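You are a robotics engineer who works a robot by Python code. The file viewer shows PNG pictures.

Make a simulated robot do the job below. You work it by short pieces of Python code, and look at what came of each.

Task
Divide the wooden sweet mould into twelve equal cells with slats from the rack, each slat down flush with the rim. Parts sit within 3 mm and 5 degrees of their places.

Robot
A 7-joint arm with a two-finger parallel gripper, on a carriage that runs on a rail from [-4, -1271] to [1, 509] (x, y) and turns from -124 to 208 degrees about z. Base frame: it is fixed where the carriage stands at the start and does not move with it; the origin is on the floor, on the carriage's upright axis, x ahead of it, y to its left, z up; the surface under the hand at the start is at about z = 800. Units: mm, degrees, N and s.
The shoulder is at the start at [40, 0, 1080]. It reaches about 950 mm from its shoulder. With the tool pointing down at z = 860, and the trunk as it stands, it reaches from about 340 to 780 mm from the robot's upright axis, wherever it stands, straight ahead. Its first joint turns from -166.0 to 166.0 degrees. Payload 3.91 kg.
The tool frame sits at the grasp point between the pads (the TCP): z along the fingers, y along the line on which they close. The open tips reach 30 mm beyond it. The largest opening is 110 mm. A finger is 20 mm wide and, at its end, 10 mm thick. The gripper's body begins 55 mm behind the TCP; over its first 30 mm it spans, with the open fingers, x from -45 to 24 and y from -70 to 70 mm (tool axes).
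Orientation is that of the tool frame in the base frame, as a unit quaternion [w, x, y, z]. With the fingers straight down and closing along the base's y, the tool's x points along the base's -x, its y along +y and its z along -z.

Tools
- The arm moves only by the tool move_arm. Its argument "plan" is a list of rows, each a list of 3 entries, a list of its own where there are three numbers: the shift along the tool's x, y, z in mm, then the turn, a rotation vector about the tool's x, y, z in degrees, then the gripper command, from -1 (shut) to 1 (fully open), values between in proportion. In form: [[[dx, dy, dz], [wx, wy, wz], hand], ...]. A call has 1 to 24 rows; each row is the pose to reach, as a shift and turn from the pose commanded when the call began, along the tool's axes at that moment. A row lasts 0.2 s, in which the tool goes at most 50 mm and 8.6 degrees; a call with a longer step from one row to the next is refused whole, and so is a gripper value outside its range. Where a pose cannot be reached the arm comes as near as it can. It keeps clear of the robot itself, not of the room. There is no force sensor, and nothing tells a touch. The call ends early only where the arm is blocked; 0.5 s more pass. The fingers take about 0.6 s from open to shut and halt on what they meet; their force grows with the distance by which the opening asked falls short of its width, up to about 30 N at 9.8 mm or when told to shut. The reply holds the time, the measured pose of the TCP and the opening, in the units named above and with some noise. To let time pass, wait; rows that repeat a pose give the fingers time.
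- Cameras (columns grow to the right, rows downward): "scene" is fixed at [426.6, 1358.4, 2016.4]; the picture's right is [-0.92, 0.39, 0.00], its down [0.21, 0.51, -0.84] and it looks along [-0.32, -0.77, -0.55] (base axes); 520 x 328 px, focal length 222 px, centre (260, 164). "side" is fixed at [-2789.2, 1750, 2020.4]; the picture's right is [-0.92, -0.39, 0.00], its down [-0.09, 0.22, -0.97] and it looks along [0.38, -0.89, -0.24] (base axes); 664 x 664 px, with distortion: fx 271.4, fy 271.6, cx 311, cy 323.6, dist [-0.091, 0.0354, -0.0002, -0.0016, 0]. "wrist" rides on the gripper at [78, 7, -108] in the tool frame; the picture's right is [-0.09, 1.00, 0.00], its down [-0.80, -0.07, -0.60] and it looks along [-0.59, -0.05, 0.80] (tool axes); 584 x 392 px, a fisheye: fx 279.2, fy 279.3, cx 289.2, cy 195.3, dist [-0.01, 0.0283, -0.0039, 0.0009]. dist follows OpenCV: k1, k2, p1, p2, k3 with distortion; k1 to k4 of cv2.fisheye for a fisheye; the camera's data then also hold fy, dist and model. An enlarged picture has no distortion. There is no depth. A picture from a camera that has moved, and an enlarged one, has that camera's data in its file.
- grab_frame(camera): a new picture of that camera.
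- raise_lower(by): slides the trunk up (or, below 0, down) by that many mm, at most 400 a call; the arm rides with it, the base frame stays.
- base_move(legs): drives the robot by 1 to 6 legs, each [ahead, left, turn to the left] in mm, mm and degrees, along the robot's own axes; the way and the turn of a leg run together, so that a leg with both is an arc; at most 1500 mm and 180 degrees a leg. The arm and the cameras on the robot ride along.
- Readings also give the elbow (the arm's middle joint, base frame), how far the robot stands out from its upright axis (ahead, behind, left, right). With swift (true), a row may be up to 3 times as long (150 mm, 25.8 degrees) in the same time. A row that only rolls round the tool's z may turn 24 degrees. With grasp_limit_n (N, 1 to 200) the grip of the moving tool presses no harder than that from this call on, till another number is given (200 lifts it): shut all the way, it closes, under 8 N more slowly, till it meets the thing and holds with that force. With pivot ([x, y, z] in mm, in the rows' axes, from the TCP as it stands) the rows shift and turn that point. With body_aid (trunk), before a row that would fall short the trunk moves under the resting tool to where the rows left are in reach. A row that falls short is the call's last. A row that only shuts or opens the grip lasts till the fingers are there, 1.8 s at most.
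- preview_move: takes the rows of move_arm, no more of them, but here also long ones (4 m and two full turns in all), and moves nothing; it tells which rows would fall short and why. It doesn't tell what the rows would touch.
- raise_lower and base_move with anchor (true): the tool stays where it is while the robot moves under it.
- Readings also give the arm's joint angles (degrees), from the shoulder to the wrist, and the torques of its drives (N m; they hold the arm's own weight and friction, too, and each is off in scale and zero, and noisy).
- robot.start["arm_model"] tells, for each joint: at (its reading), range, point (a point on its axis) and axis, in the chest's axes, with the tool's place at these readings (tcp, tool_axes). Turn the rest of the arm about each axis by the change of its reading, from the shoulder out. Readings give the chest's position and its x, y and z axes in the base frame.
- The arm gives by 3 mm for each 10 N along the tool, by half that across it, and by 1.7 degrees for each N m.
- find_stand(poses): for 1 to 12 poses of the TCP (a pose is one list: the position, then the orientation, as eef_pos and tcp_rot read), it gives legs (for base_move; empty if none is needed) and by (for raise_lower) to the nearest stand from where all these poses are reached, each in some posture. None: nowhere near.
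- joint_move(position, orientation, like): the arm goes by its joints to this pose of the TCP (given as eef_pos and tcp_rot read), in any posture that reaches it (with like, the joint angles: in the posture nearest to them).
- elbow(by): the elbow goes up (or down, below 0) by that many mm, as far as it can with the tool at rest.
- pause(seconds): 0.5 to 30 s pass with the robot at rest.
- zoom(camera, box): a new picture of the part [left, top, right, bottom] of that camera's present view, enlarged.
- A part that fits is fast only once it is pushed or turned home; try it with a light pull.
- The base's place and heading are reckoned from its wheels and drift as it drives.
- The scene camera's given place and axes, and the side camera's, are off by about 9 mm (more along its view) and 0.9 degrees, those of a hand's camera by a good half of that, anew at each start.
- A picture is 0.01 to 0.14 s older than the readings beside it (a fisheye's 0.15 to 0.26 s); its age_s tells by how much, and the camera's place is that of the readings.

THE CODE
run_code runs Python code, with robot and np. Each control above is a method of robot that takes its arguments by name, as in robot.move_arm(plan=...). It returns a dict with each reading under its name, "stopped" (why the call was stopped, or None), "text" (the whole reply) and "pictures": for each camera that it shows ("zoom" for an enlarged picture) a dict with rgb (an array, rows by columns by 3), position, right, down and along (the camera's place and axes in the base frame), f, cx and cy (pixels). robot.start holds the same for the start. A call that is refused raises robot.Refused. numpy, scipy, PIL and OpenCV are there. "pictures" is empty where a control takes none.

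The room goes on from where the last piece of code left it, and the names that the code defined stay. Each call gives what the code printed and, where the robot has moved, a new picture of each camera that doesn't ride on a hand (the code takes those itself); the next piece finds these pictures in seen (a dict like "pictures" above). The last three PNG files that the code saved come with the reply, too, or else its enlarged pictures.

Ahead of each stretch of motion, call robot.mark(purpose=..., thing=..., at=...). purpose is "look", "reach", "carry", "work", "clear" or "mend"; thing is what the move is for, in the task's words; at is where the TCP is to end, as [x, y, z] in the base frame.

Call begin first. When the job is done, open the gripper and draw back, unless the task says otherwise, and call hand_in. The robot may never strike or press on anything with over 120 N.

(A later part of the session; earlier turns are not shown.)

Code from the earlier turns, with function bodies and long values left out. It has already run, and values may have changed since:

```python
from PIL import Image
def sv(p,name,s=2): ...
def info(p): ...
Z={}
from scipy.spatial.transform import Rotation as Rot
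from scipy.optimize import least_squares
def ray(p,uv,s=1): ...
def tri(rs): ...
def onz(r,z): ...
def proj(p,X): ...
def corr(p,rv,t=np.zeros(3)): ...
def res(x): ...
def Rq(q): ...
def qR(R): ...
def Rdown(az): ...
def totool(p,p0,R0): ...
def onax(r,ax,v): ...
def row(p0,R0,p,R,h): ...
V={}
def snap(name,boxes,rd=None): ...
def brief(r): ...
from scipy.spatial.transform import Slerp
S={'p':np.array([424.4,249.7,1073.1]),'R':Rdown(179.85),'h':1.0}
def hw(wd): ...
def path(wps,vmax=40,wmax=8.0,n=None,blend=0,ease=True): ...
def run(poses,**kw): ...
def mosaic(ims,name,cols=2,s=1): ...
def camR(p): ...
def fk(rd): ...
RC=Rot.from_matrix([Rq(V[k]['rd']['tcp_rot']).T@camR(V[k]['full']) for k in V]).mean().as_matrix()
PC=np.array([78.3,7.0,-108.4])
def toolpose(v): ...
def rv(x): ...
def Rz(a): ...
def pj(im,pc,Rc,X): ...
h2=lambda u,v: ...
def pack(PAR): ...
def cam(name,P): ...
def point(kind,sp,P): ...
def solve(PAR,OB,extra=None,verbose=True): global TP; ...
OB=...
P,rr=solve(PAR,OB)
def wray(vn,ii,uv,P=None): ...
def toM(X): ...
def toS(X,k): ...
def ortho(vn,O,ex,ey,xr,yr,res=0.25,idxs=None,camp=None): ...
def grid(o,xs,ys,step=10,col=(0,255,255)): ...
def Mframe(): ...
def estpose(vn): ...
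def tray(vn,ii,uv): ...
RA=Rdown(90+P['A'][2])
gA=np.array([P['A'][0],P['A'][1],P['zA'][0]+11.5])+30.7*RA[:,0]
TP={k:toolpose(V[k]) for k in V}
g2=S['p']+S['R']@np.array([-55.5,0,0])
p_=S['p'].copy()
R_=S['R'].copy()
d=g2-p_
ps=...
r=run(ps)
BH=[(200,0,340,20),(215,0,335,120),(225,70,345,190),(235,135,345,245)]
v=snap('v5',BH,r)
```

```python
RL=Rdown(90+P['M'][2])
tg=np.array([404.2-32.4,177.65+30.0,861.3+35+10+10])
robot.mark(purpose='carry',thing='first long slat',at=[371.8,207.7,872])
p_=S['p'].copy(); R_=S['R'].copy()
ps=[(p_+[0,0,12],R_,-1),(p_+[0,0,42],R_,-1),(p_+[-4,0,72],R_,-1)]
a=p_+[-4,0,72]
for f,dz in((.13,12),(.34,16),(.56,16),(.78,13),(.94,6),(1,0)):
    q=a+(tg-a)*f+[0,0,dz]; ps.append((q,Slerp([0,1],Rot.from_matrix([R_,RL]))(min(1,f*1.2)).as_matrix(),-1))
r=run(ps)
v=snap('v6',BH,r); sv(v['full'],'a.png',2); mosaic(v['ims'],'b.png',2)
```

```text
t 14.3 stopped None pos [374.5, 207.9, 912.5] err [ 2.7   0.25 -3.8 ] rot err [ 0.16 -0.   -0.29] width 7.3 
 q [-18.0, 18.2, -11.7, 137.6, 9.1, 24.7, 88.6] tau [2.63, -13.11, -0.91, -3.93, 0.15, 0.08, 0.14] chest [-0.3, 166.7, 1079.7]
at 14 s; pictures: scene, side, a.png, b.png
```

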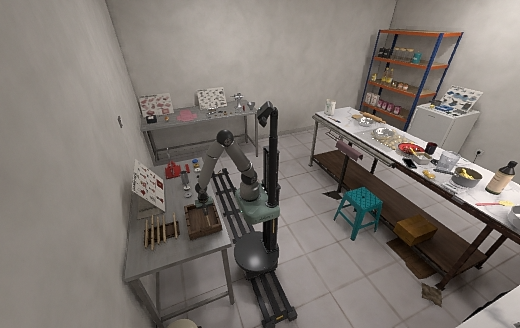

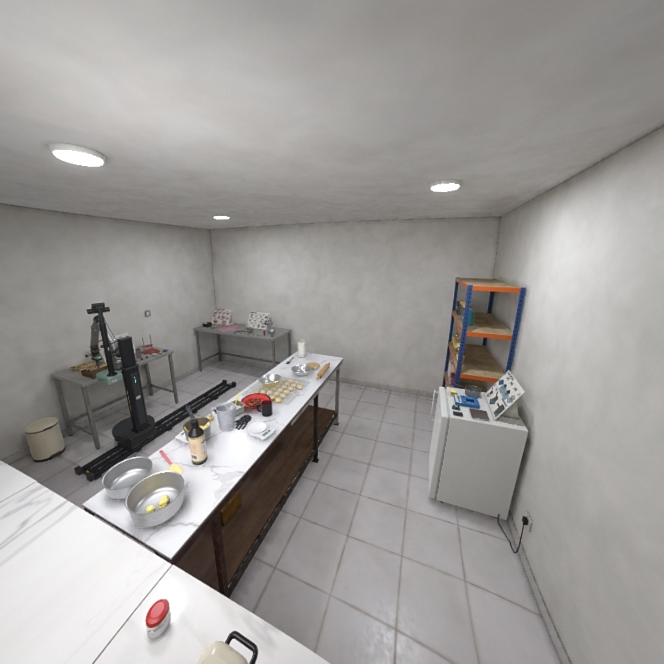

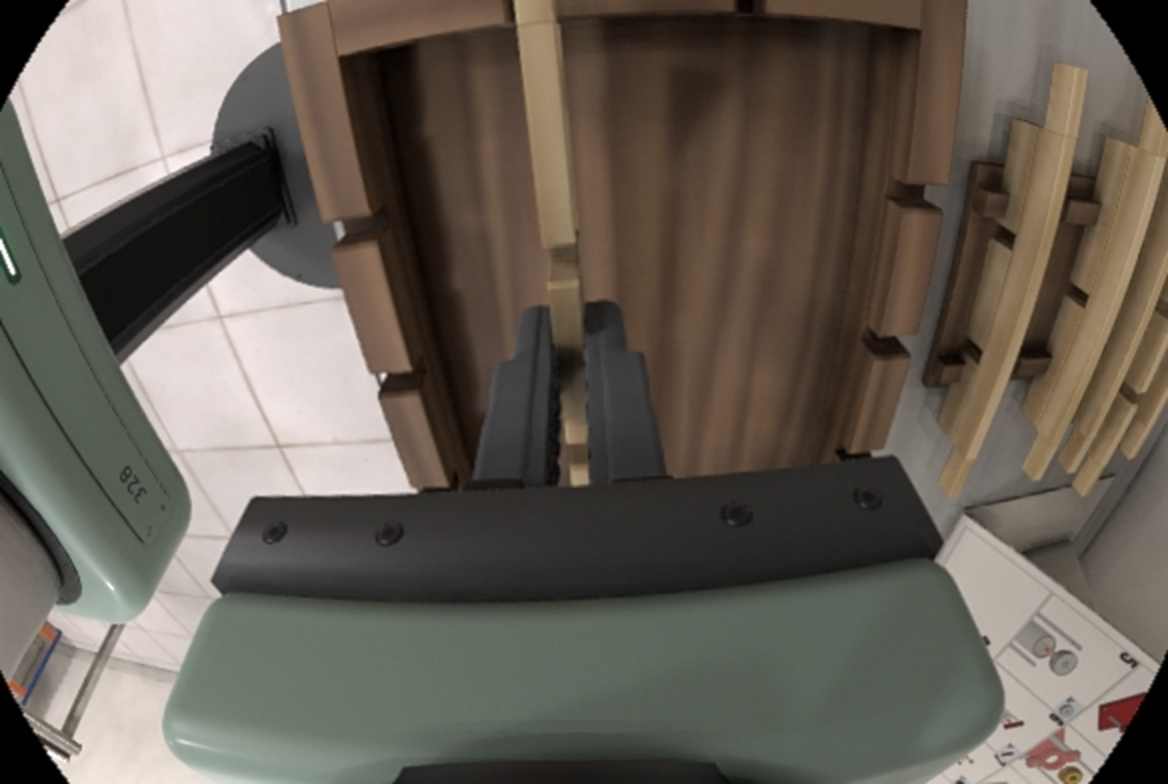

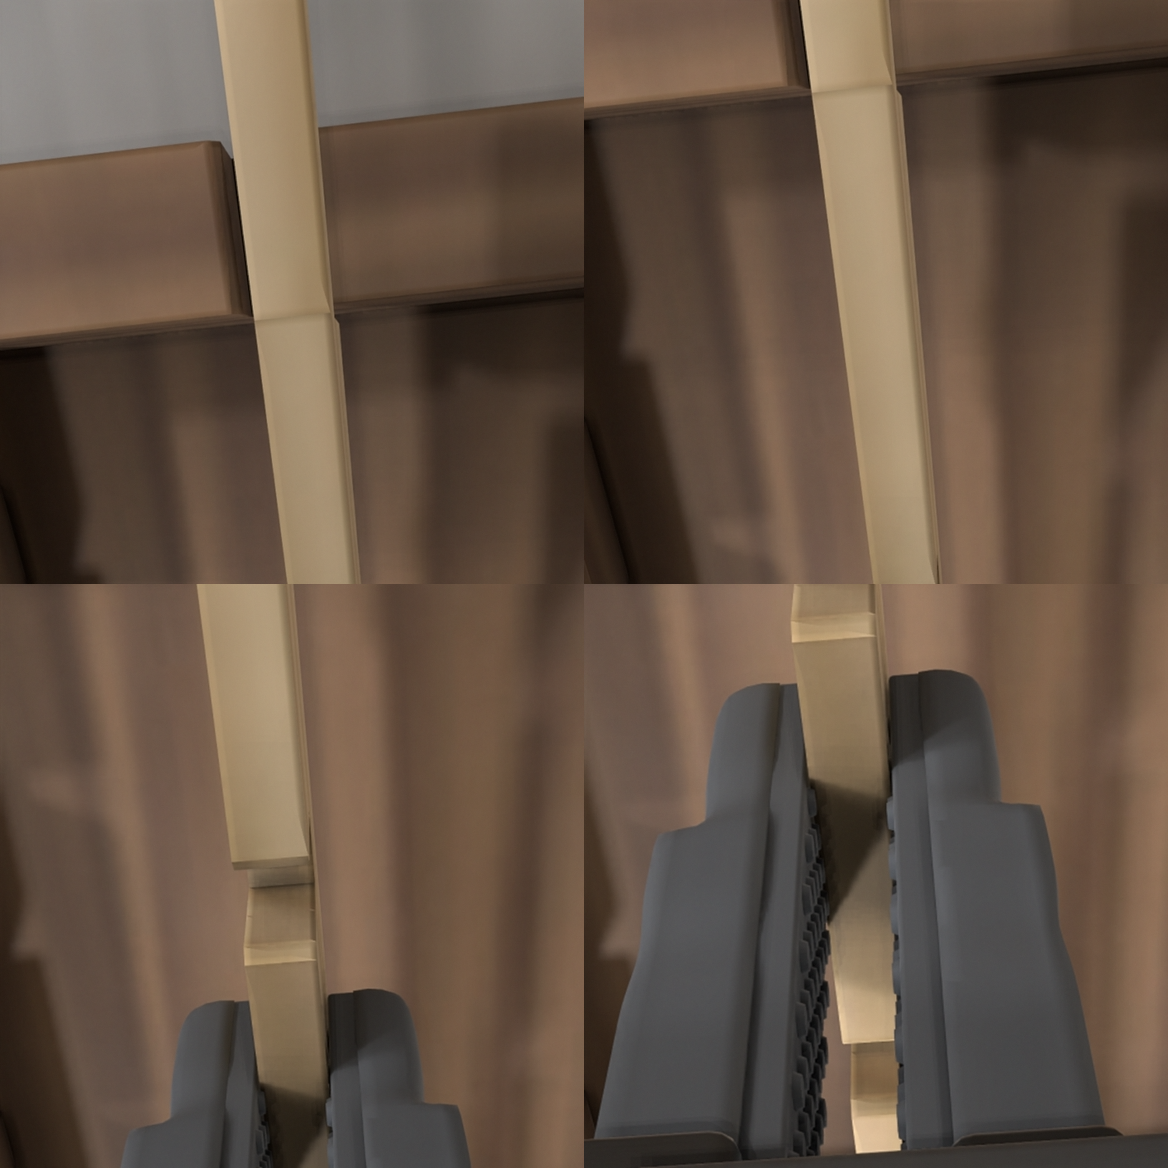

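```python
from scipy.ndimage import map_coordinates, gaussian_filter1d
BM=[(215,0,335,20),(120,0,230,40),(340,0,490,30),(130,20,230,130),(400,20,500,130),(150,120,250,250),(395,110,495,240)]
v=snap('v6',BH+BM,r); TP={k:toolpose(V[k]) for k in V}
O,ex,ey=Mframe()
o,xs,ys=ortho('v6',O,ex,ey,(-120,120),(-80,150),0.2); Image.fromarray(grid(o,xs,ys)).save('a.png')
o,xs,ys=ortho('v6',np.array([0,0,10.]),np.array([1.,0,0]),np.array([0,1.,0]),(-45,120),(-12,12),0.1,camp=(PC+P['mt'],rv(P['mr'])@RC)); Image.fromarray(grid(o,xs,ys,5)).save('b.png')
print(TP['v6'][0],fk(r)[0],np.degrees(Rot.from_matrix(fk(r)[1]@RL.T).as_rotvec()),np.degrees(Rot.from_matrix(TP['v6'][1]@RL.T).as_rotvec()))
for k in V: print(k,TP[k][0]-fk(V[k]['rd'])[0],np.degrees(Rot.from_matrix(TP[k][1]@fk(V[k]['rd'])[1].T).as_rotvec()))
```

```text
[374.53 207.53 913.52] [373.92 208.23 912.98] [ 0.17 -0.11 -0.23] [ 0.17 -0.09 -0.22]
v0 [0.01 0.7  1.59] [-0.02 -0.06  0.09]
v1 [ 0.75 -0.83  0.28] [ 0.04 -0.02  0.12]
v2 [-0.35 -2.27  0.85] [-0.06 -0.01 -0.02]
v3 [ 0.5  -1.    0.86] [-0.05  0.05 -0.02]
v4 [-0.01 -1.11  0.28] [-0.09  0.02  0.02]
v5 [-0.17 -1.29  0.5 ] [ 0.02  0.02 -0.07]
v6 [ 0.61 -0.7   0.55] [-0.    0.02  0.01]
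at 14 s; pictures: a.png, b.png
```

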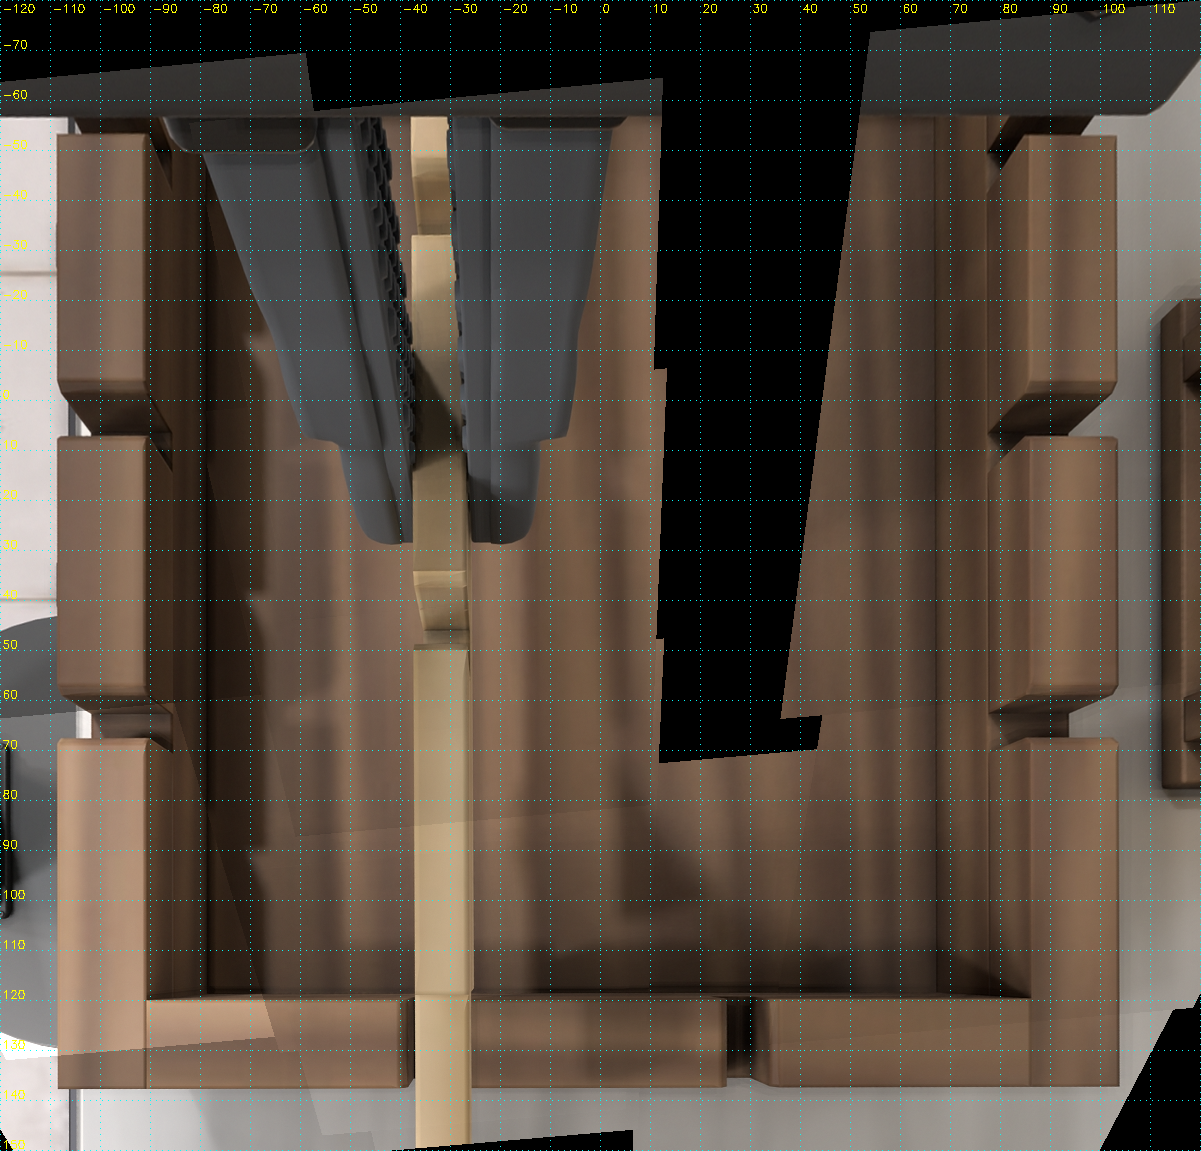

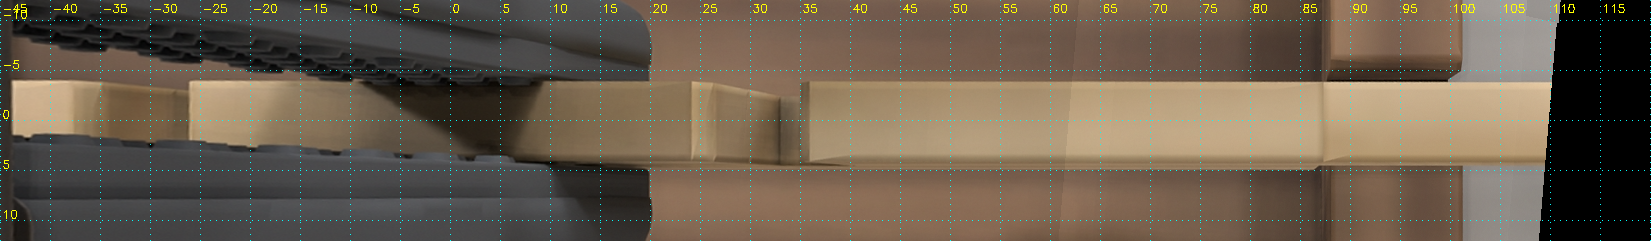

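```python
DIM=np.array([214.14,273.69,17.76,32.4,61.4,4.3,1.2,1.2]) # W,L,t,nx,ny,half notch,chamfer width, chamfer depth
def segs(D,pc):
    W_,L_,t,nx,ny,hn,c,cd=D; out=[]
    ys=[-L_/2,-ny,0,ny,L_/2]; xs=[-W_/2,-nx,nx,W_/2]
    for s in(-1,1):
        for i in range(4):
            a,b=ys[i]+(8 if i else 2),ys[i+1]-(8 if i<3 else 2)
            out.append(([s*W_/2,a,0],[s*W_/2,b,0],'o'))
            out.append(([s*(W_/2-t),max(a,-L_/2+t+3),0],[s*(W_/2-t),min(b,L_/2-t-3),0],'i'))
        for i in range(3):
            a,b=xs[i]+(8 if i else 2),xs[i+1]-(8 if i<2 else 2)
            out.append(([a,s*L_/2,0],[b,s*L_/2,0],'o'))
            out.append(([max(a,-W_/2+t+3),s*(L_/2-t),0],[min(b,W_/2-t-3),s*(L_/2-t),0],'i'))
        for y in(-ny,0,ny):
            for e in(-1,1):
                top=(pc[1]-y)*e>pc[2]*1.1   # near side seen at a flat angle: top of the chamfer is the outline
                yy,zz=(y+e*(hn+c),0) if top else (y+e*hn,-cd)
                out.append(([s*(W_/2-3),yy,zz],[s*(W_/2-t+3),yy,zz],'n'))
        for x in(-nx,nx):
            for e in(-1,1):
                top=(pc[0]-x)*e>pc[2]*1.1
                xx,zz=(x+e*(hn+c),0) if top else (x+e*hn,-cd)
                out.append(([xx,s*(L_/2-3),zz],[xx,s*(L_/2-t+3),zz],'n'))
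    return np.array([o[0] for o in out],float),np.array([o[1] for o in out],float),[o[2] for o in out]
def occl(Yc,held,wd):
    d=Yc@(rv(P['mr'])@RC).T; o=PC+P['mt']; q=o+d*((10-o[2])/d[:,2:3])
    m=(q[:,0]<-39)|((q[:,0]<23)&(abs(q[:,1])<wd/2+17+(23-q[:,0])*(0.25+wd/170))&(abs(q[:,1])>wd/2-12))
    if held: m|=abs(q[:,1])<7
    return m
def edge1(im,uv,n,rad):
    s=np.arange(-rad-3,rad+3.01,0.5); tt=np.arange(-3,3.1,1); tv=np.array([-n[1],n[0]])
    pts=uv+s[:,None,None]*n+tt[None,:,None]*tv
    if pts.min()<1 or pts.max()>582: return None
    if 'lg' not in im: im['lg']=np.log(im['rgb'].astype(float)+25)
    pr=np.stack([map_coordinates(im['lg'][...,k],[pts[...,1],pts[...,0]],order=1).mean(1) for k in range(3)],1)
    g=gaussian_filter1d(pr,2.0,axis=0,order=1); g=np.sqrt((g**2).sum(1)+4*(g[:,0]-g[:,2])**2)
    i=6+np.argmax(g[6:-6])
    if i in(6,len(g)-7) or g[i]<0.02: return None
    dlt=0.5*(g[i-1]-g[i+1])/(g[i-1]-2*g[i]+g[i+1])
    return uv+(s[i]+dlt*0.5)*n,g[i]
def detect(vn,pc,Rc,D,radmm,held):
    A,B,K=segs(D,pc); obs=[]; ims=V[vn]['ims']; order=np.argsort([-i['f'] for i in ims]); wd=V[vn]['rd']['width']
    for si in range(len(A)):
        ln=np.linalg.norm(B[si]-A[si])
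        for f in np.linspace(0,1,max(3,int(ln/3.5))):
            X=A[si]+f*(B[si]-A[si]); Yc=((X-pc)@Rc)[None]
            if Yc[0,2]<20 or occl(Yc,held,wd)[0]: continue
            for ii in order:
                im=ims[ii]; uv=pj(im,pc,Rc,[X,X+(B[si]-A[si])/ln]); tv=uv[1]-uv[0]; tv/=np.linalg.norm(tv); n=np.array([-tv[1],tv[0]])
                rad=max(2.5,radmm*im['f']/Yc[0,2])
                if uv[0].min()<rad+7 or uv[0].max()>576-rad: continue
                e=edge1(im,uv[0],n,rad)
                if e is not None:
                    d=np.array([(e[0][0]-im['cx'])/im['f'],(e[0][1]-im['cy'])/im['f'],1]); obs.append((si,*(d/np.linalg.norm(d)),np.linalg.norm(Yc),K[si]=='n'))
                break
    return np.array(obs)
def eres(obs,pc,Rc,D,pc0):
    A,B,K=segs(D,pc0); si=obs[:,0].astype(int); N=np.cross(A[si]-pc,B[si]-pc); N/=np.linalg.norm(N,axis=1)[:,None]
    return ((obs[:,1:4]@Rc.T)*N).sum(1)*obs[:,4]
def camM(vn):
    pc,Rc=cam(vn,P); return toM(pc),Rz(-P['M'][2])@Rc
def fitview(vn,held,init=None,rads=(4,2.5,1.2,0.8),verbose=True):
    pc,Rc=init or camM(vn); R_prior=Rc.copy()
    for rad in rads:
        obs=detect(vn,pc,Rc,DIM,rad,held)
        f=lambda x:np.r_[eres(obs,pc+x[:3],rv(x[3:])@Rc,DIM,pc),0.15*np.degrees(Rot.from_matrix(rv(x[3:])@Rc@R_prior.T).as_rotvec())/0.2]
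        rr=least_squares(f,np.zeros(6),loss='soft_l1',f_scale=0.3); rr=least_squares(f,rr.x,loss='cauchy',f_scale=max(0.15,rad/8))
        pc,Rc=pc+rr.x[:3],rv(rr.x[3:])@Rc
    V[vn]['obs']=obs; V[vn]['cm']=(pc,Rc); e=rr.fun[:-3]
    if verbose: print(vn,'n',len(obs),'med',round(np.median(abs(e)),3),'p90',round(np.percentile(abs(e),90),2),'shift',pc-camM(vn)[0],'rot',np.degrees(Rot.from_matrix(Rc@camM(vn)[1].T).as_rotvec()))
    return pc,Rc
for vn,h in(('v0',0),('v1',0),('v2',0),('v3',0),('v6',1)): fitview(vn,h)
def joint(vns):
    global DIM
    def f(x):
        D=np.r_[x[0],DIM[1],x[1:7]]
        return np.concatenate([eres(V[k]['obs'],V[k]['cm'][0]+x[7+6*i:10+6*i],rv(x[10+6*i:13+6*i])@V[k]['cm'][1],D,V[k]['cm'][0]) for i,k in enumerate(vns)]+[0.3*(x[5:7]-1.2)])
    rr=least_squares(f,np.r_[DIM[0],DIM[2:],np.zeros(6*len(vns))],loss='cauchy',f_scale=0.15)
    DIM=np.r_[rr.x[0],DIM[1],rr.x[1:7]]; print('DIM',DIM,'med',np.median(abs(rr.fun)))
    for i,k in enumerate(vns):
        x=rr.x; V[k]['cm']=(V[k]['cm'][0]+x[7+6*i:10+6*i],rv(x[10+6*i:13+6*i])@V[k]['cm'][1])
        print(k,V[k]['cm'][0]-camM(k)[0],np.degrees(Rot.from_matrix(V[k]['cm'][1]@camM(k)[1].T).as_rotvec()))
joint(['v0','v1','v2','v3','v6'])
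E3=np.eye(3)
o,xs,ys=ortho('v6',np.zeros(3),E3[0],E3[1],(-120,120),(-80,150),0.2,camp=V['v6']['cm']); Image.fromarray(grid(o,xs,ys)).save('a.png')
```

```text
v0 n 431 med 0.069 p90 0.21 shift [ 0.13 -1.16 -1.52] rot [ 0.14 -0.09  0.04]
v1 n 400 med 0.069 p90 0.21 shift [ 0.35  0.3  -0.89] rot [-0.02  0.   -0.05]
v2 n 276 med 0.079 p90 0.28 shift [-0.36  0.74 -0.09] rot [-0.18 -0.11 -0.05]
v3 n 177 med 0.081 p90 0.26 shift [-0.34  0.51  1.71] rot [-0.09 -0.35  0.  ]
v6 n 268 med 0.05 p90 0.18 shift [ 1.84 -0.59  1.37] rot [-0.09 -0.1   0.12]
DIM [213.99 273.69  17.74  32.45  61.51   4.4    1.45   1.36] med 0.06356662340375357
v0 [ 0.28 -0.7  -1.72] [ 0.07 -0.07  0.03]
v1 [ 0.34  0.46 -0.93] [-0.04  0.01 -0.05]
v2 [-0.45  0.89 -0.35] [-0.21 -0.1  -0.04]
v3 [-0.25  0.27  0.79] [-0.08 -0.21 -0.04]
v6 [ 1.69 -0.55  1.22] [-0.1  -0.15  0.11]
at 14 s; pictures: a.png
```

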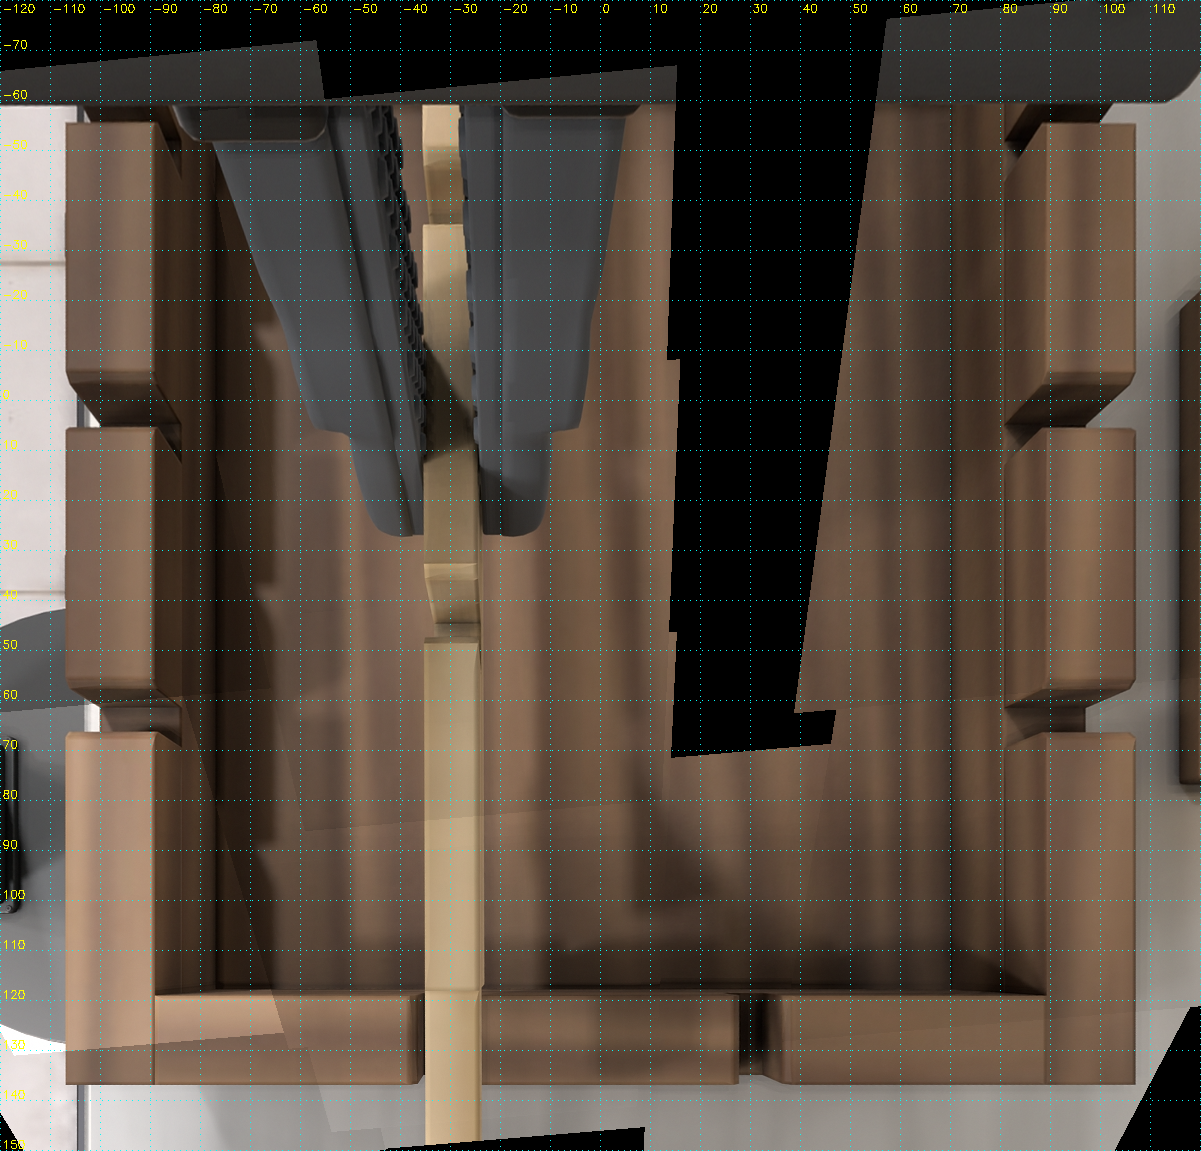

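```python
def handeye(vns,verbose=True):
    def f(x):
        mt,mr,M,s=x[:3],x[3:6],x[6:10],x[10]; out=[]
        for k in vns:
            p,R=TP[k]; pc=p+R@(PC+mt); Rc=R@rv(mr)@RC
            pm=Rz(M[3])@(V[k]['cm'][0]*s)+M[:3]; Rm=Rz(M[3])@V[k]['cm'][1]
            out+=[(pc-pm)/0.8,np.degrees(Rot.from_matrix(Rc@Rm.T).as_rotvec())/0.12]
        for vn,ii,kind,sp,uv in OB:
            if kind=='G': out.append((pj(V[vn]['ims'][ii],PC+mt,rv(mr)@RC,[sp[0]*x[11],sp[1]+np.sign(sp[1])*x[12],x[13]])[0]-uv)/2.5)
        out+=[mt/5,mr/.5,(x[11:14]-[9.7,0,30])/[.4,.7,.7]]
        return np.concatenate(out)
    rr=least_squares(f,np.r_[P['mt'],P['mr'],P['M'][:2],P['rim'],P['M'][2],1,P['pad']]); sd=np.sqrt(np.diag(np.linalg.inv(rr.jac.T@rr.jac)))
    if verbose: print(rr.x[:10],rr.x[10]*DIM[1],rr.x[11:],'\n',sd); print(rr.fun[:6*len(vns)].reshape(-1,6)*([.8]*3+[.12]*3))
    return rr.x
x=handeye(['v1','v2','v3','v6'])
sca=276/DIM[1]; DIM=DIM*sca; print(DIM)
for k in V:
    if 'cm' in V[k]: V[k]['cm']=(V[k]['cm'][0]*sca,V[k]['cm'][1])
Pold={k:v.copy() for k,v in P.items()}
P['mt'],P['mr'],P['M'],P['rim']=x[:3],x[3:6],np.r_[x[6:8],x[9]],x[8:9]
for k in ('dv0','dv1','dv2','dv3'): P[k]=np.zeros(6)
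def toolM(vn):
    pc,Rc=V[vn]['cm']; R=Rc@(rv(P['mr'])@RC).T; return pc-R@(PC+P['mt']),R
p,R=toolM('v6'); print(p,np.degrees(Rot.from_matrix(R@Rdown(90).T).as_rotvec()))
camT=lambda:(PC+P['mt'],rv(P['mr'])@RC)
def prof(vn,z,xr,yr,axis,res=0.05):
    o,xs,ys=ortho(vn,np.array([0,0,z]),E3[0],E3[1],xr,yr,res,camp=camT()); o=o.astype(float)
    return (xs,o.mean(0)) if axis==0 else (ys,o.mean(1))
def edgeat(vn,z,xr,yr,axis,dark=False):
    s,pr=prof(vn,z,xr,yr,axis); lg=np.log(pr+25)
    g=gaussian_filter1d(lg.sum(1),3,order=2) if dark else np.sqrt((gaussian_filter1d(lg,3,axis=0,order=1)**2).sum(1))
    return s[8+np.argmax(g[8:-8])]
print('left edge',[(x_,round(edgeat('v6',10,(x_-2,x_+2),(-5.3,-2.5),1),2)) for x_ in(-41,-23,-15,14,20,42,55,70,82,104)])
print('seam',edgeat('v6',10,(84,91),(-2.5,2.5),0,True),'slot edges',edgeat('v6',10,(-29,-23),(-2.5,1.5),0),edgeat('v6',10,(22,25.3),(-2.5,2.5),0),edgeat('v6',10,(35,38),(-2.5,2.5),0))
o,xs,ys=ortho('v6',np.array([0,0,10.]),E3[0],E3[1],(-45,115),(-12,12),0.1,camp=camT()); Image.fromarray(grid(o,xs,ys,5)).save('b.png')
o,xs,ys=ortho('v6',np.array([0,0,10.]),E3[0],E3[1],(75,105),(-10,10),0.025,camp=camT()); Image.fromarray(grid(o,xs,ys,2)).save('a.png')
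```

```text
[  4.9    0.76  -5.61  -0.52   0.32  -0.17 403.07 177.1  859.85  -0.15] 275.4516470424323 [ 9.65  0.67 30.11] 
 [0.39 0.29 0.94 0.06 0.06 0.14 0.5  0.61 1.17 0.15 0.   0.12 0.17 0.69]
[[ 1.06 -0.86  0.07  0.05 -0.01  0.05]
 [-0.92 -0.41  0.65 -0.02  0.03  0.05]
 [ 0.51  0.52 -0.07  0.01  0.1  -0.04]
 [-0.66  0.74 -0.65  0.01  0.07 -0.11]]
[215.8  276.    17.89  32.72  62.03   4.44   1.46   1.37]
[-27.69  29.8   54.65] [ 0.16 -0.16  0.01]
left edge [(-41, np.float64(-4.15)), (-23, np.float64(-4.05)), (-15, np.float64(-4.9)), (14, np.float64(-3.9)), (20, np.float64(-3.9)), (42, np.float64(-3.85)), (55, np.float64(-3.8)), (70, np.float64(-3.75)), (82, np.float64(-3.75)), (104, np.float64(-3.65))]
seam 87.4499999999998 slot edges -26.24999999999996 24.20000000000003 35.99999999999994
at 14 s; pictures: b.png, a.png
```

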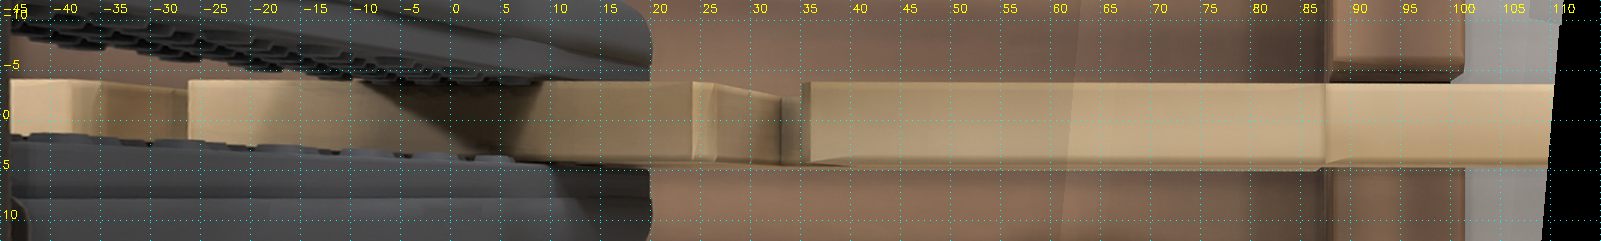

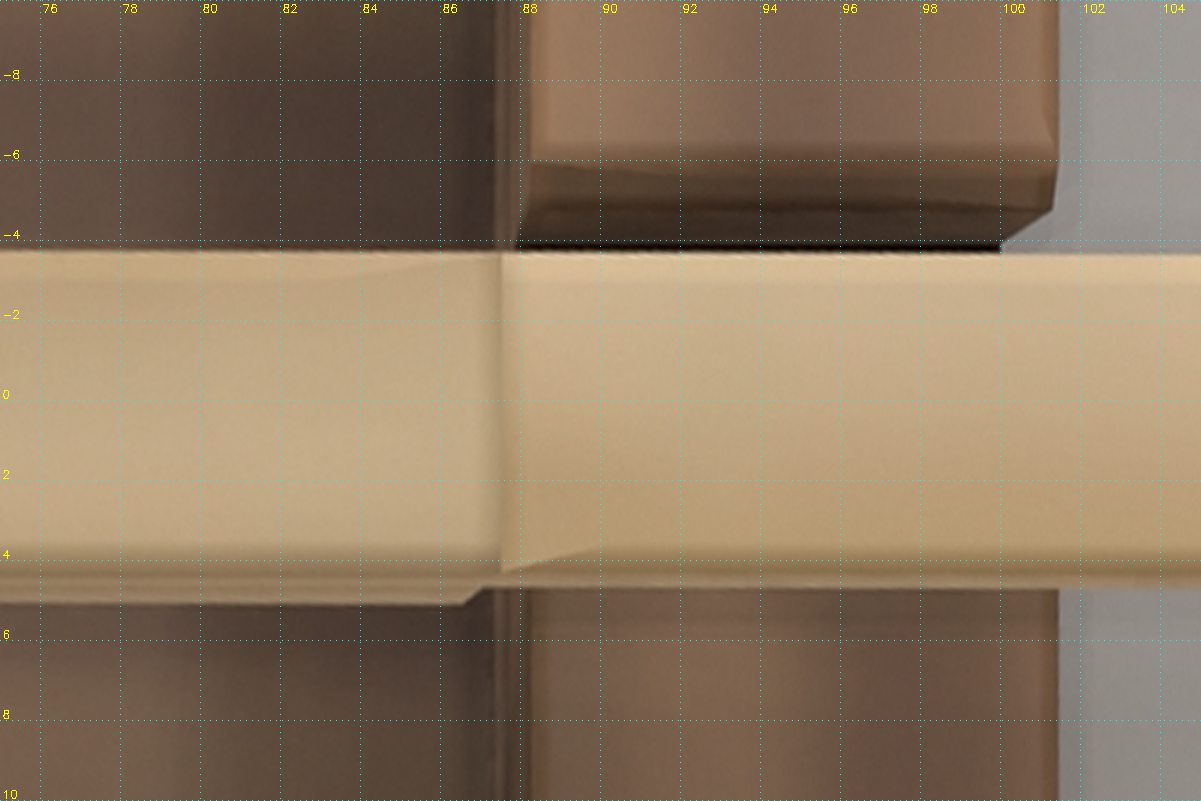

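```python
SH=35.3
def inhand(vn,long_,z=10.0,verbose=True):
    xs_=[-41,-23,14,20,42,55,70,82,100] if long_ else [-38,-30,-22,15,25,35,45,55,65,75,83,100]
    ys_=np.array([edgeat(vn,z,(x_-2,x_+2),(-5.5,-2.4),1) for x_ in xs_]); xs_=np.array(xs_,float)
    rr=least_squares(lambda c:c[0]+c[1]*xs_-ys_,[-4,0],loss='cauchy',f_scale=0.08); c=rr.x
    seam=edgeat(vn,z,(82,96),(-2.5,2.5),0,True)
    if verbose: print('in hand: y0',round(c[0]+4,2),'yaw',round(np.degrees(c[1]),3),'seam',round(seam,2),'res',rr.fun)
    return {'y0':c[0]+4.0,'k':c[1],'seam':seam,'z':z,'half':119.4 if long_ else 89.4,'pitch':0.0}
def slatT(ih):
    """slat frame in the tool: origin top centre, axes like the tool's"""
    xc=ih['seam']-ih['half']; R=rv([0,0,np.degrees(ih['k'])])@rv([0,ih['pitch'],0])
    return np.array([xc,ih['y0']+ih['k']*xc,ih['z']-xc*np.radians(ih['pitch'])]),R
def slatM(vn,ih):
    p,R=toolM(vn); t,Q=slatT(ih); return p+R@t,R@Q
def report(vn,ih,c,az):
    p,R=slatM(vn,ih); Rg=Rdown(az); h=ih['half']
    print('top centre - place',p-c,'rot',np.degrees(Rot.from_matrix(R@Rg.T).as_rotvec()))
    for s in(1,-1): print('  near' if s>0 else '  far ','bottom corner off',p+R@[s*h,0,SH]-(np.array(c)+Rg@[s*h,0,0]))
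def goal(vn,ih,c,az,Rg=None):
    """commanded pose that brings the slat's top centre to c (mould frame)"""
    p,R=toolM(vn); t,Q=slatT(ih); Rg=Rdown(az) if Rg is None else Rg
    Rn=Rg@Q.T; pn=np.array(c,float)-Rn@t; Wm=Rz(P['M'][2])
    return S['p']+Wm@(pn-p),Wm@Rn@R.T@Wm.T@S['R']
ih=inhand('v6',True); NX=DIM[3]; NY=DIM[4]
ih['pitch']=-0.08
report('v6',ih,[-NX,0,0],90)
pg,Rg=goal('v6',ih,[-NX,0,SH+2.5],90); print(pg-S['p'],np.degrees(Rot.from_matrix(Rg@S['R'].T).as_rotvec()))
r=run([(S['p']+(pg-S['p'])*[.85,.85,.5],Rg,-1),(pg,Rg,-1)])
def look(vn,r,init_from=None,boxes=None):
    global TP
    v=snap(vn,boxes or BH+BM,r); TP={k:toolpose(V[k]) for k in V}; fitview(vn,1,rads=(4,2.5,1.2,0.8)); return v
v=look('v7',r); ih2=inhand('v7',True); report('v7',ih,[-NX,0,0],90); mosaic([v['ims'][0],v['ims'][4]],'a.png')
```

```text
in hand: y0 0.02 yaw 0.187 seam 87.45 res [ 0.03 -0.01 -0.04 -0.02  0.01 -0.   -0.    0.04 -0.01]
top centre - place [ 4.98 -2.12 44.61] rot [ 0.08 -0.16 -0.18]
  near bottom corner off [ 5.45 -2.07  9.48]
  far  bottom corner off [ 4.7  -2.07  9.14]
[-5.04  2.15 -6.85] [-0.08  0.16  0.18]
t 15.0 stopped None pos [368.5, 208.7, 908.1] err [ 1.74 -1.1  -1.35] rot err [ 0.32 -0.24  0.18] width 7.3 
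 q [-17.9, 18.5, -11.2, 138.7, 9.5, 23.2, 88.0] tau [2.58, -13.04, -0.73, -3.18, 0.14, 0.02, 0.12] chest [-0.3, 166.6, 1079.7]
v7 n 260 med 0.063 p90 0.2 shift [0.64 0.88 0.57] rot [-0.01 -0.05  0.03]
in hand: y0 0.03 yaw 0.159 seam 87.45 res [ 0.02  0.02 -0.03 -0.02 -0.   -0.02  0.02  0.01  0.01]
top centre - place [-1.12  0.23 39.14] rot [ 0.12 -0.13  0.35]
  near bottom corner off [-1.76  0.3   4.08]
  far  bottom corner off [-0.31  0.31  3.6 ]
at 15 s; pictures: scene, side, a.png
```

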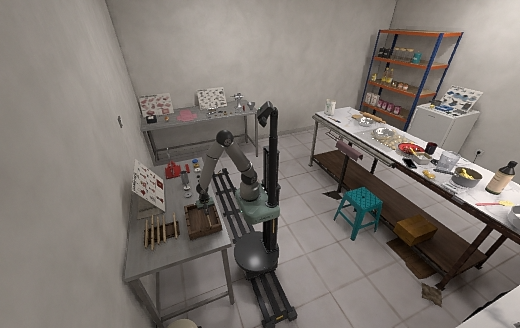

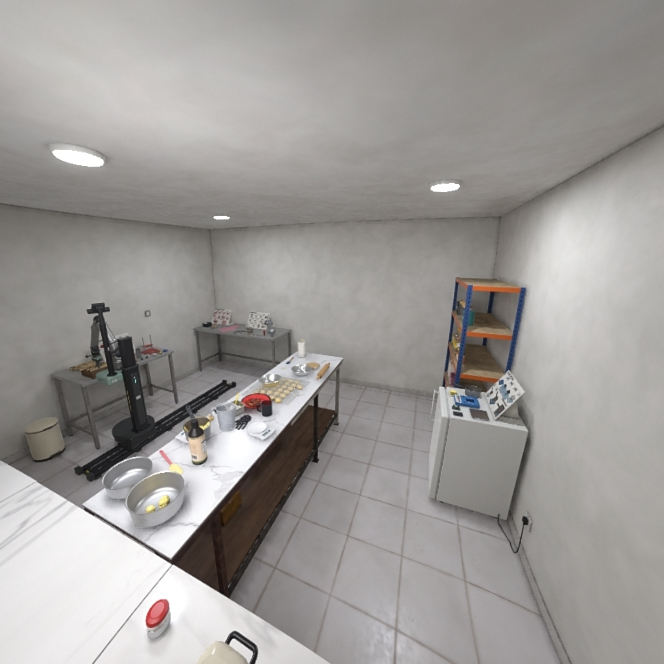

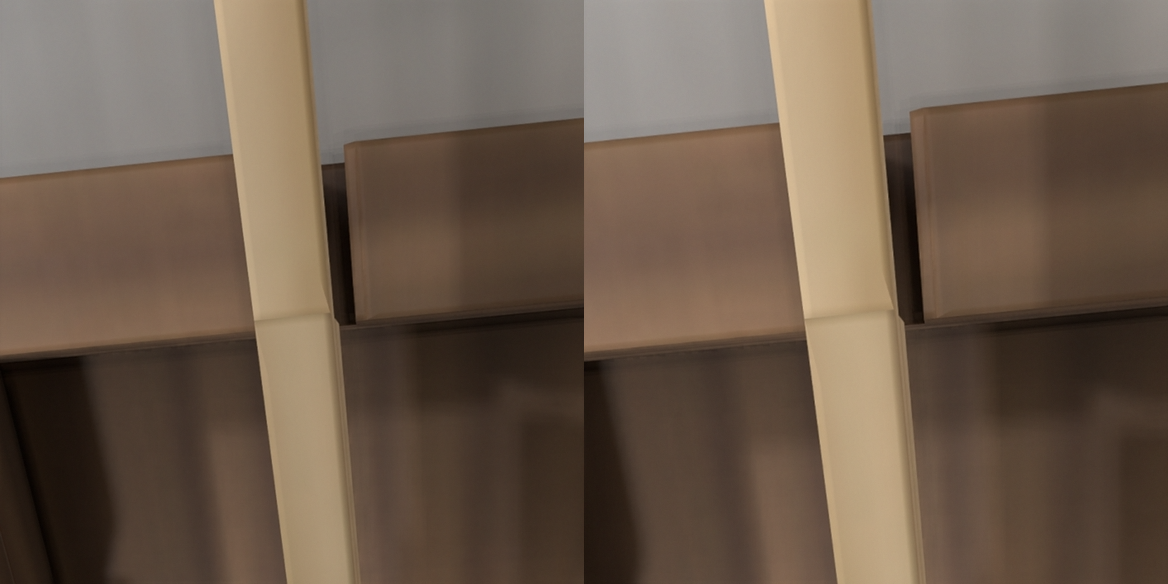

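```python
r=robot.pause(seconds=0.6); brief(r)
v=look('v8',r); report('v8',ih,[-NX,0,0],90)
for k in('v6','v7','v8'): print(k,toolM(k)[0]+[P['M'][0],P['M'][1],P['rim'][0]],TP[k][0],fk(V[k]['rd'])[0])
```

```text
{'stopped': None, 't': 15.6, 'eef_pos': [368.4, 208.7, 908.1], 'tcp_rot': [-0.001, 0.705, 0.709, 0.002], 'width': 7.3, 'joint angles': [-18.0, 18.5, -11.2, 138.7, 9.5, 23.3, 88.1], 'joint torques': [2.05, -12.76, -1.12, -3.46, 0.09, 0.06, 0.18], 'robot x, y, heading': [-0.5, 167.1, -0.3], 'chest position': [-0.2, 166.7, 1079.7]}
v8 n 261 med 0.057 p90 0.15 shift [-0.39 -0.09 -0.1 ] rot [ 0.02 -0.06  0.  ]
top centre - place [-2.28 -0.7  38.44] rot [ 0.13 -0.12  0.31]
  near bottom corner off [-2.86 -0.62  3.41]
  far  bottom corner off [-1.55 -0.62  2.86]
v6 [375.38 206.9  914.51] [374.53 207.53 913.52] [373.92 208.23 912.98]
v7 [369.   209.25 909.06] [368.29 208.49 908.48] [368.18 209.52 907.65]
v8 [367.85 208.32 908.36] [368.19 208.47 908.49] [367.83 210.18 907.61]
at 16 s; pictures: scene, side, 131_zoom.png, 132_zoom.png, 133_zoom.png
```

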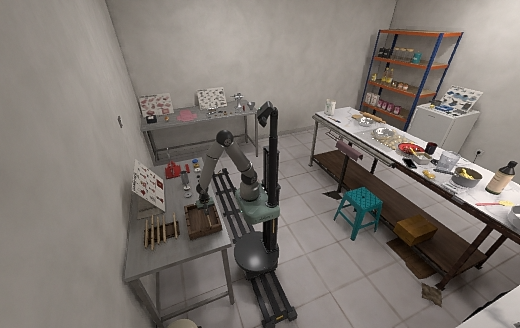

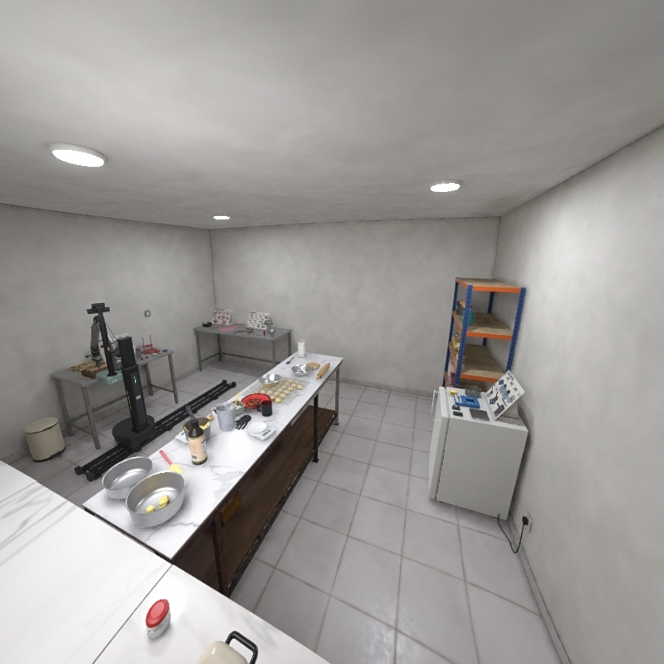

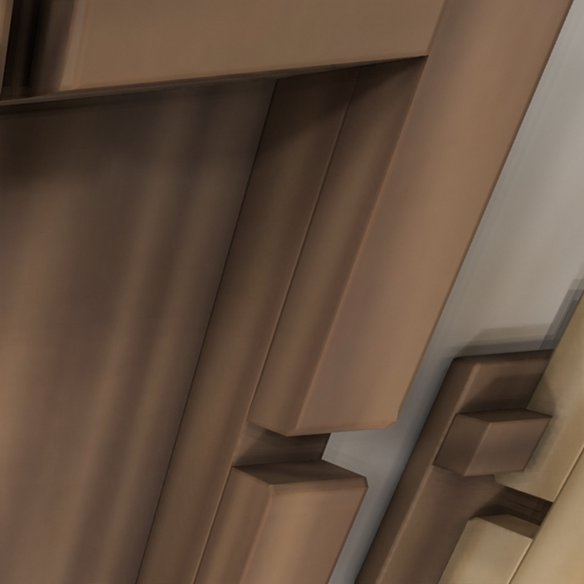

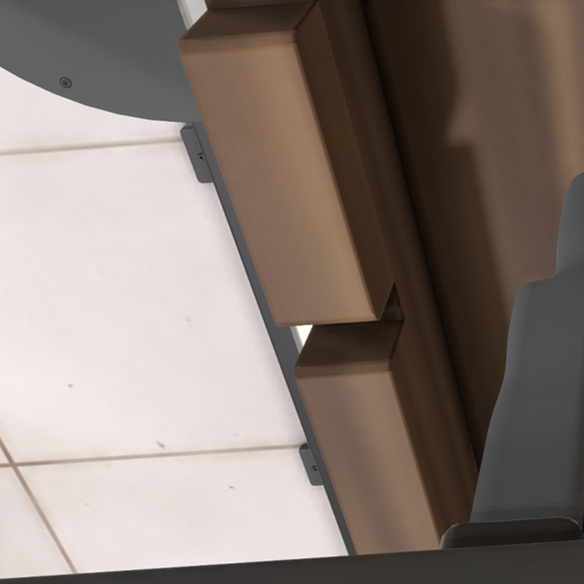

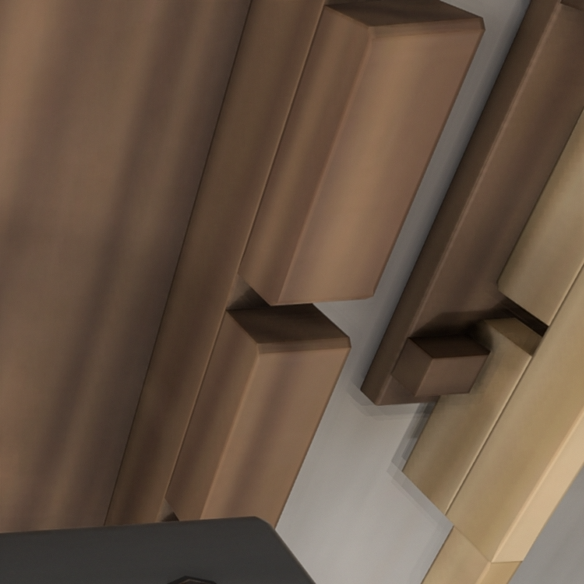

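```python
def settle_look(vn,ih,c,az,boxes=None):
    r=robot.pause(seconds=0.5); v=look(vn,r,boxes=boxes); report(vn,ih,c,az); return v
pg,Rg=goal('v8',ih,[-NX,0,SH+1.3],90); print(pg-S['p'],np.degrees(Rot.from_matrix(Rg@S['R'].T).as_rotvec()))
r=run([(pg,Rg,-1)])
v=settle_look('v9',ih,[-NX,0,0],90); mosaic([v['ims'][0],v['ims'][4]],'a.png')
```

```text
[ 2.48  0.72 -1.91] [-0.13  0.13 -0.31]
t 16.1 stopped None pos [370.3, 210.6, 905.8] err [ 1.06  0.09 -1.73] rot err [-0.11 -0.12  0.01] width 7.3 
 q [-18.9, 19.2, -11.7, 138.3, 9.1, 23.4, 89.4] tau [1.86, -12.87, -1.39, -3.48, -0.01, 0.04, 0.21] chest [0.0, 167.0, 1079.7]
v9 n 241 med 0.048 p90 0.16 shift [-0.46  0.28 -0.18] rot [0.01 0.02 0.03]
top centre - place [-0.82  0.93 36.47] rot [-0.34  0.09 -0.18]
  near bottom corner off [-0.51  0.72  0.45]
  far  bottom corner off [-1.25  0.72  1.88]
at 17 s; pictures: scene, side, a.png
```

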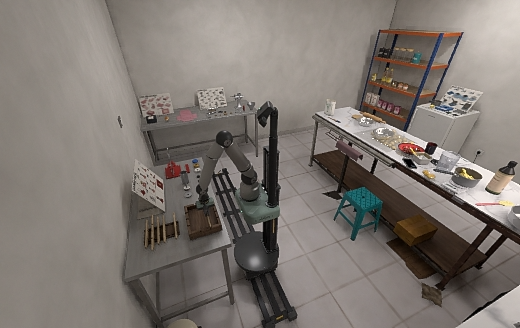

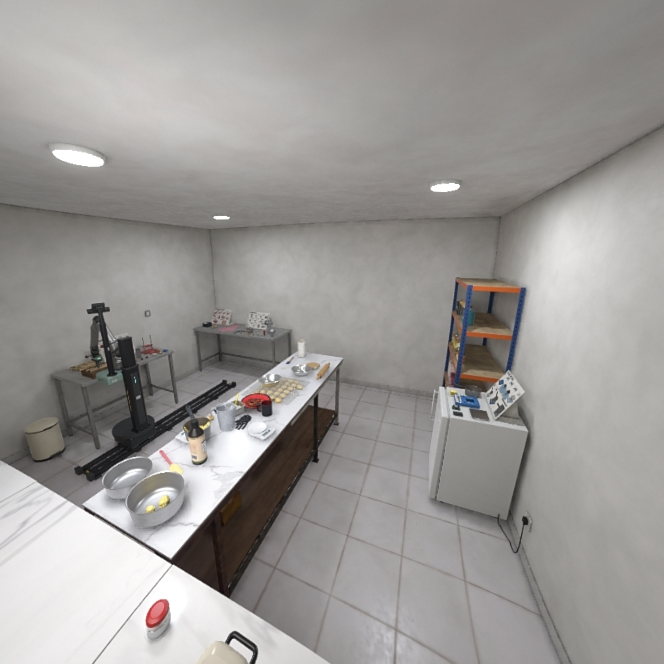

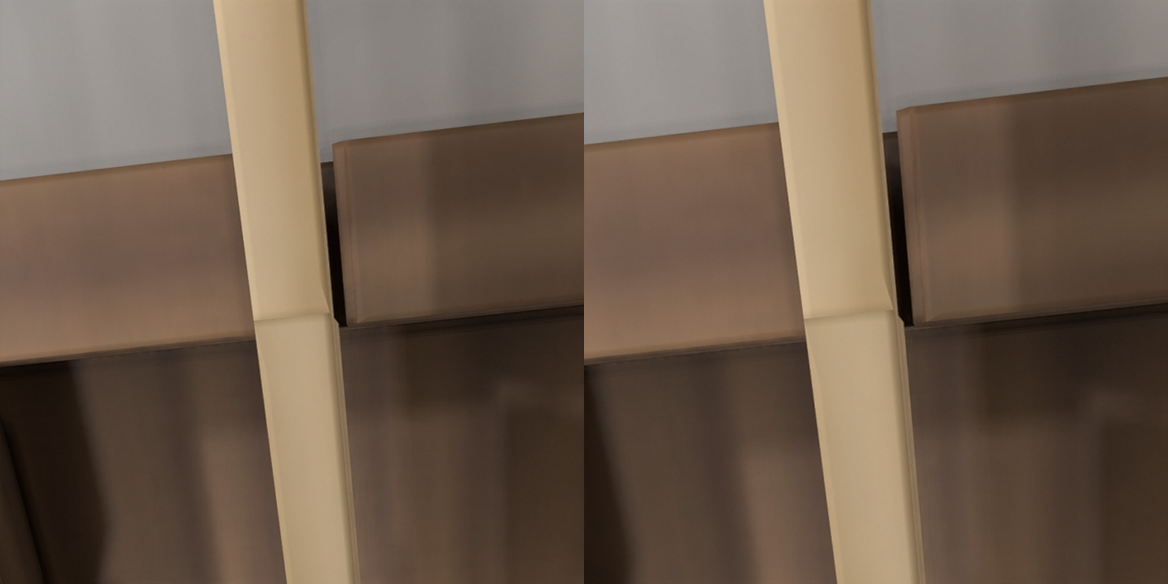

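```python
pg=S['p']+[0.9,-0.55,-12.0]; Rg=rv([0.17,-0.03,0.1])@S['R']
r=run([(S['p']+[0.8,-0.5,-4],Rg,-1),(pg,Rg,-1)])
v=settle_look('v10',ih,[-NX,0,0],90); inhand('v10',True); mosaic([v['ims'][0],v['ims'][4]],'a.png')
```

```text
t 17.5 stopped None pos [369.8, 208.8, 894.1] err [-0.34 -1.16 -1.43] rot err [-0.12 -0.09  0.23] width 7.3 
 q [-17.6, 21.2, -10.6, 138.3, 10.1, 21.3, 87.8] tau [2.46, -13.21, -0.94, -2.99, 0.12, -0.04, 0.15] chest [-0.4, 166.7, 1079.7]
v10 n 241 med 0.047 p90 0.14 shift [ 0.    0.19 -0.37] rot [-0.06 -0.11  0.07]
top centre - place [ 0.17 -0.29 24.39] rot [-0.3   0.1   0.21]
  near bottom corner off [ -0.34  -0.48 -11.53]
  far  bottom corner off [  0.56  -0.47 -10.29]
in hand: y0 0.03 yaw 0.119 seam 87.45 res [-0.    0.03 -0.04 -0.03  0.02 -0.    0.03  0.   -0.01]
at 18 s; pictures: scene, side, a.png
```

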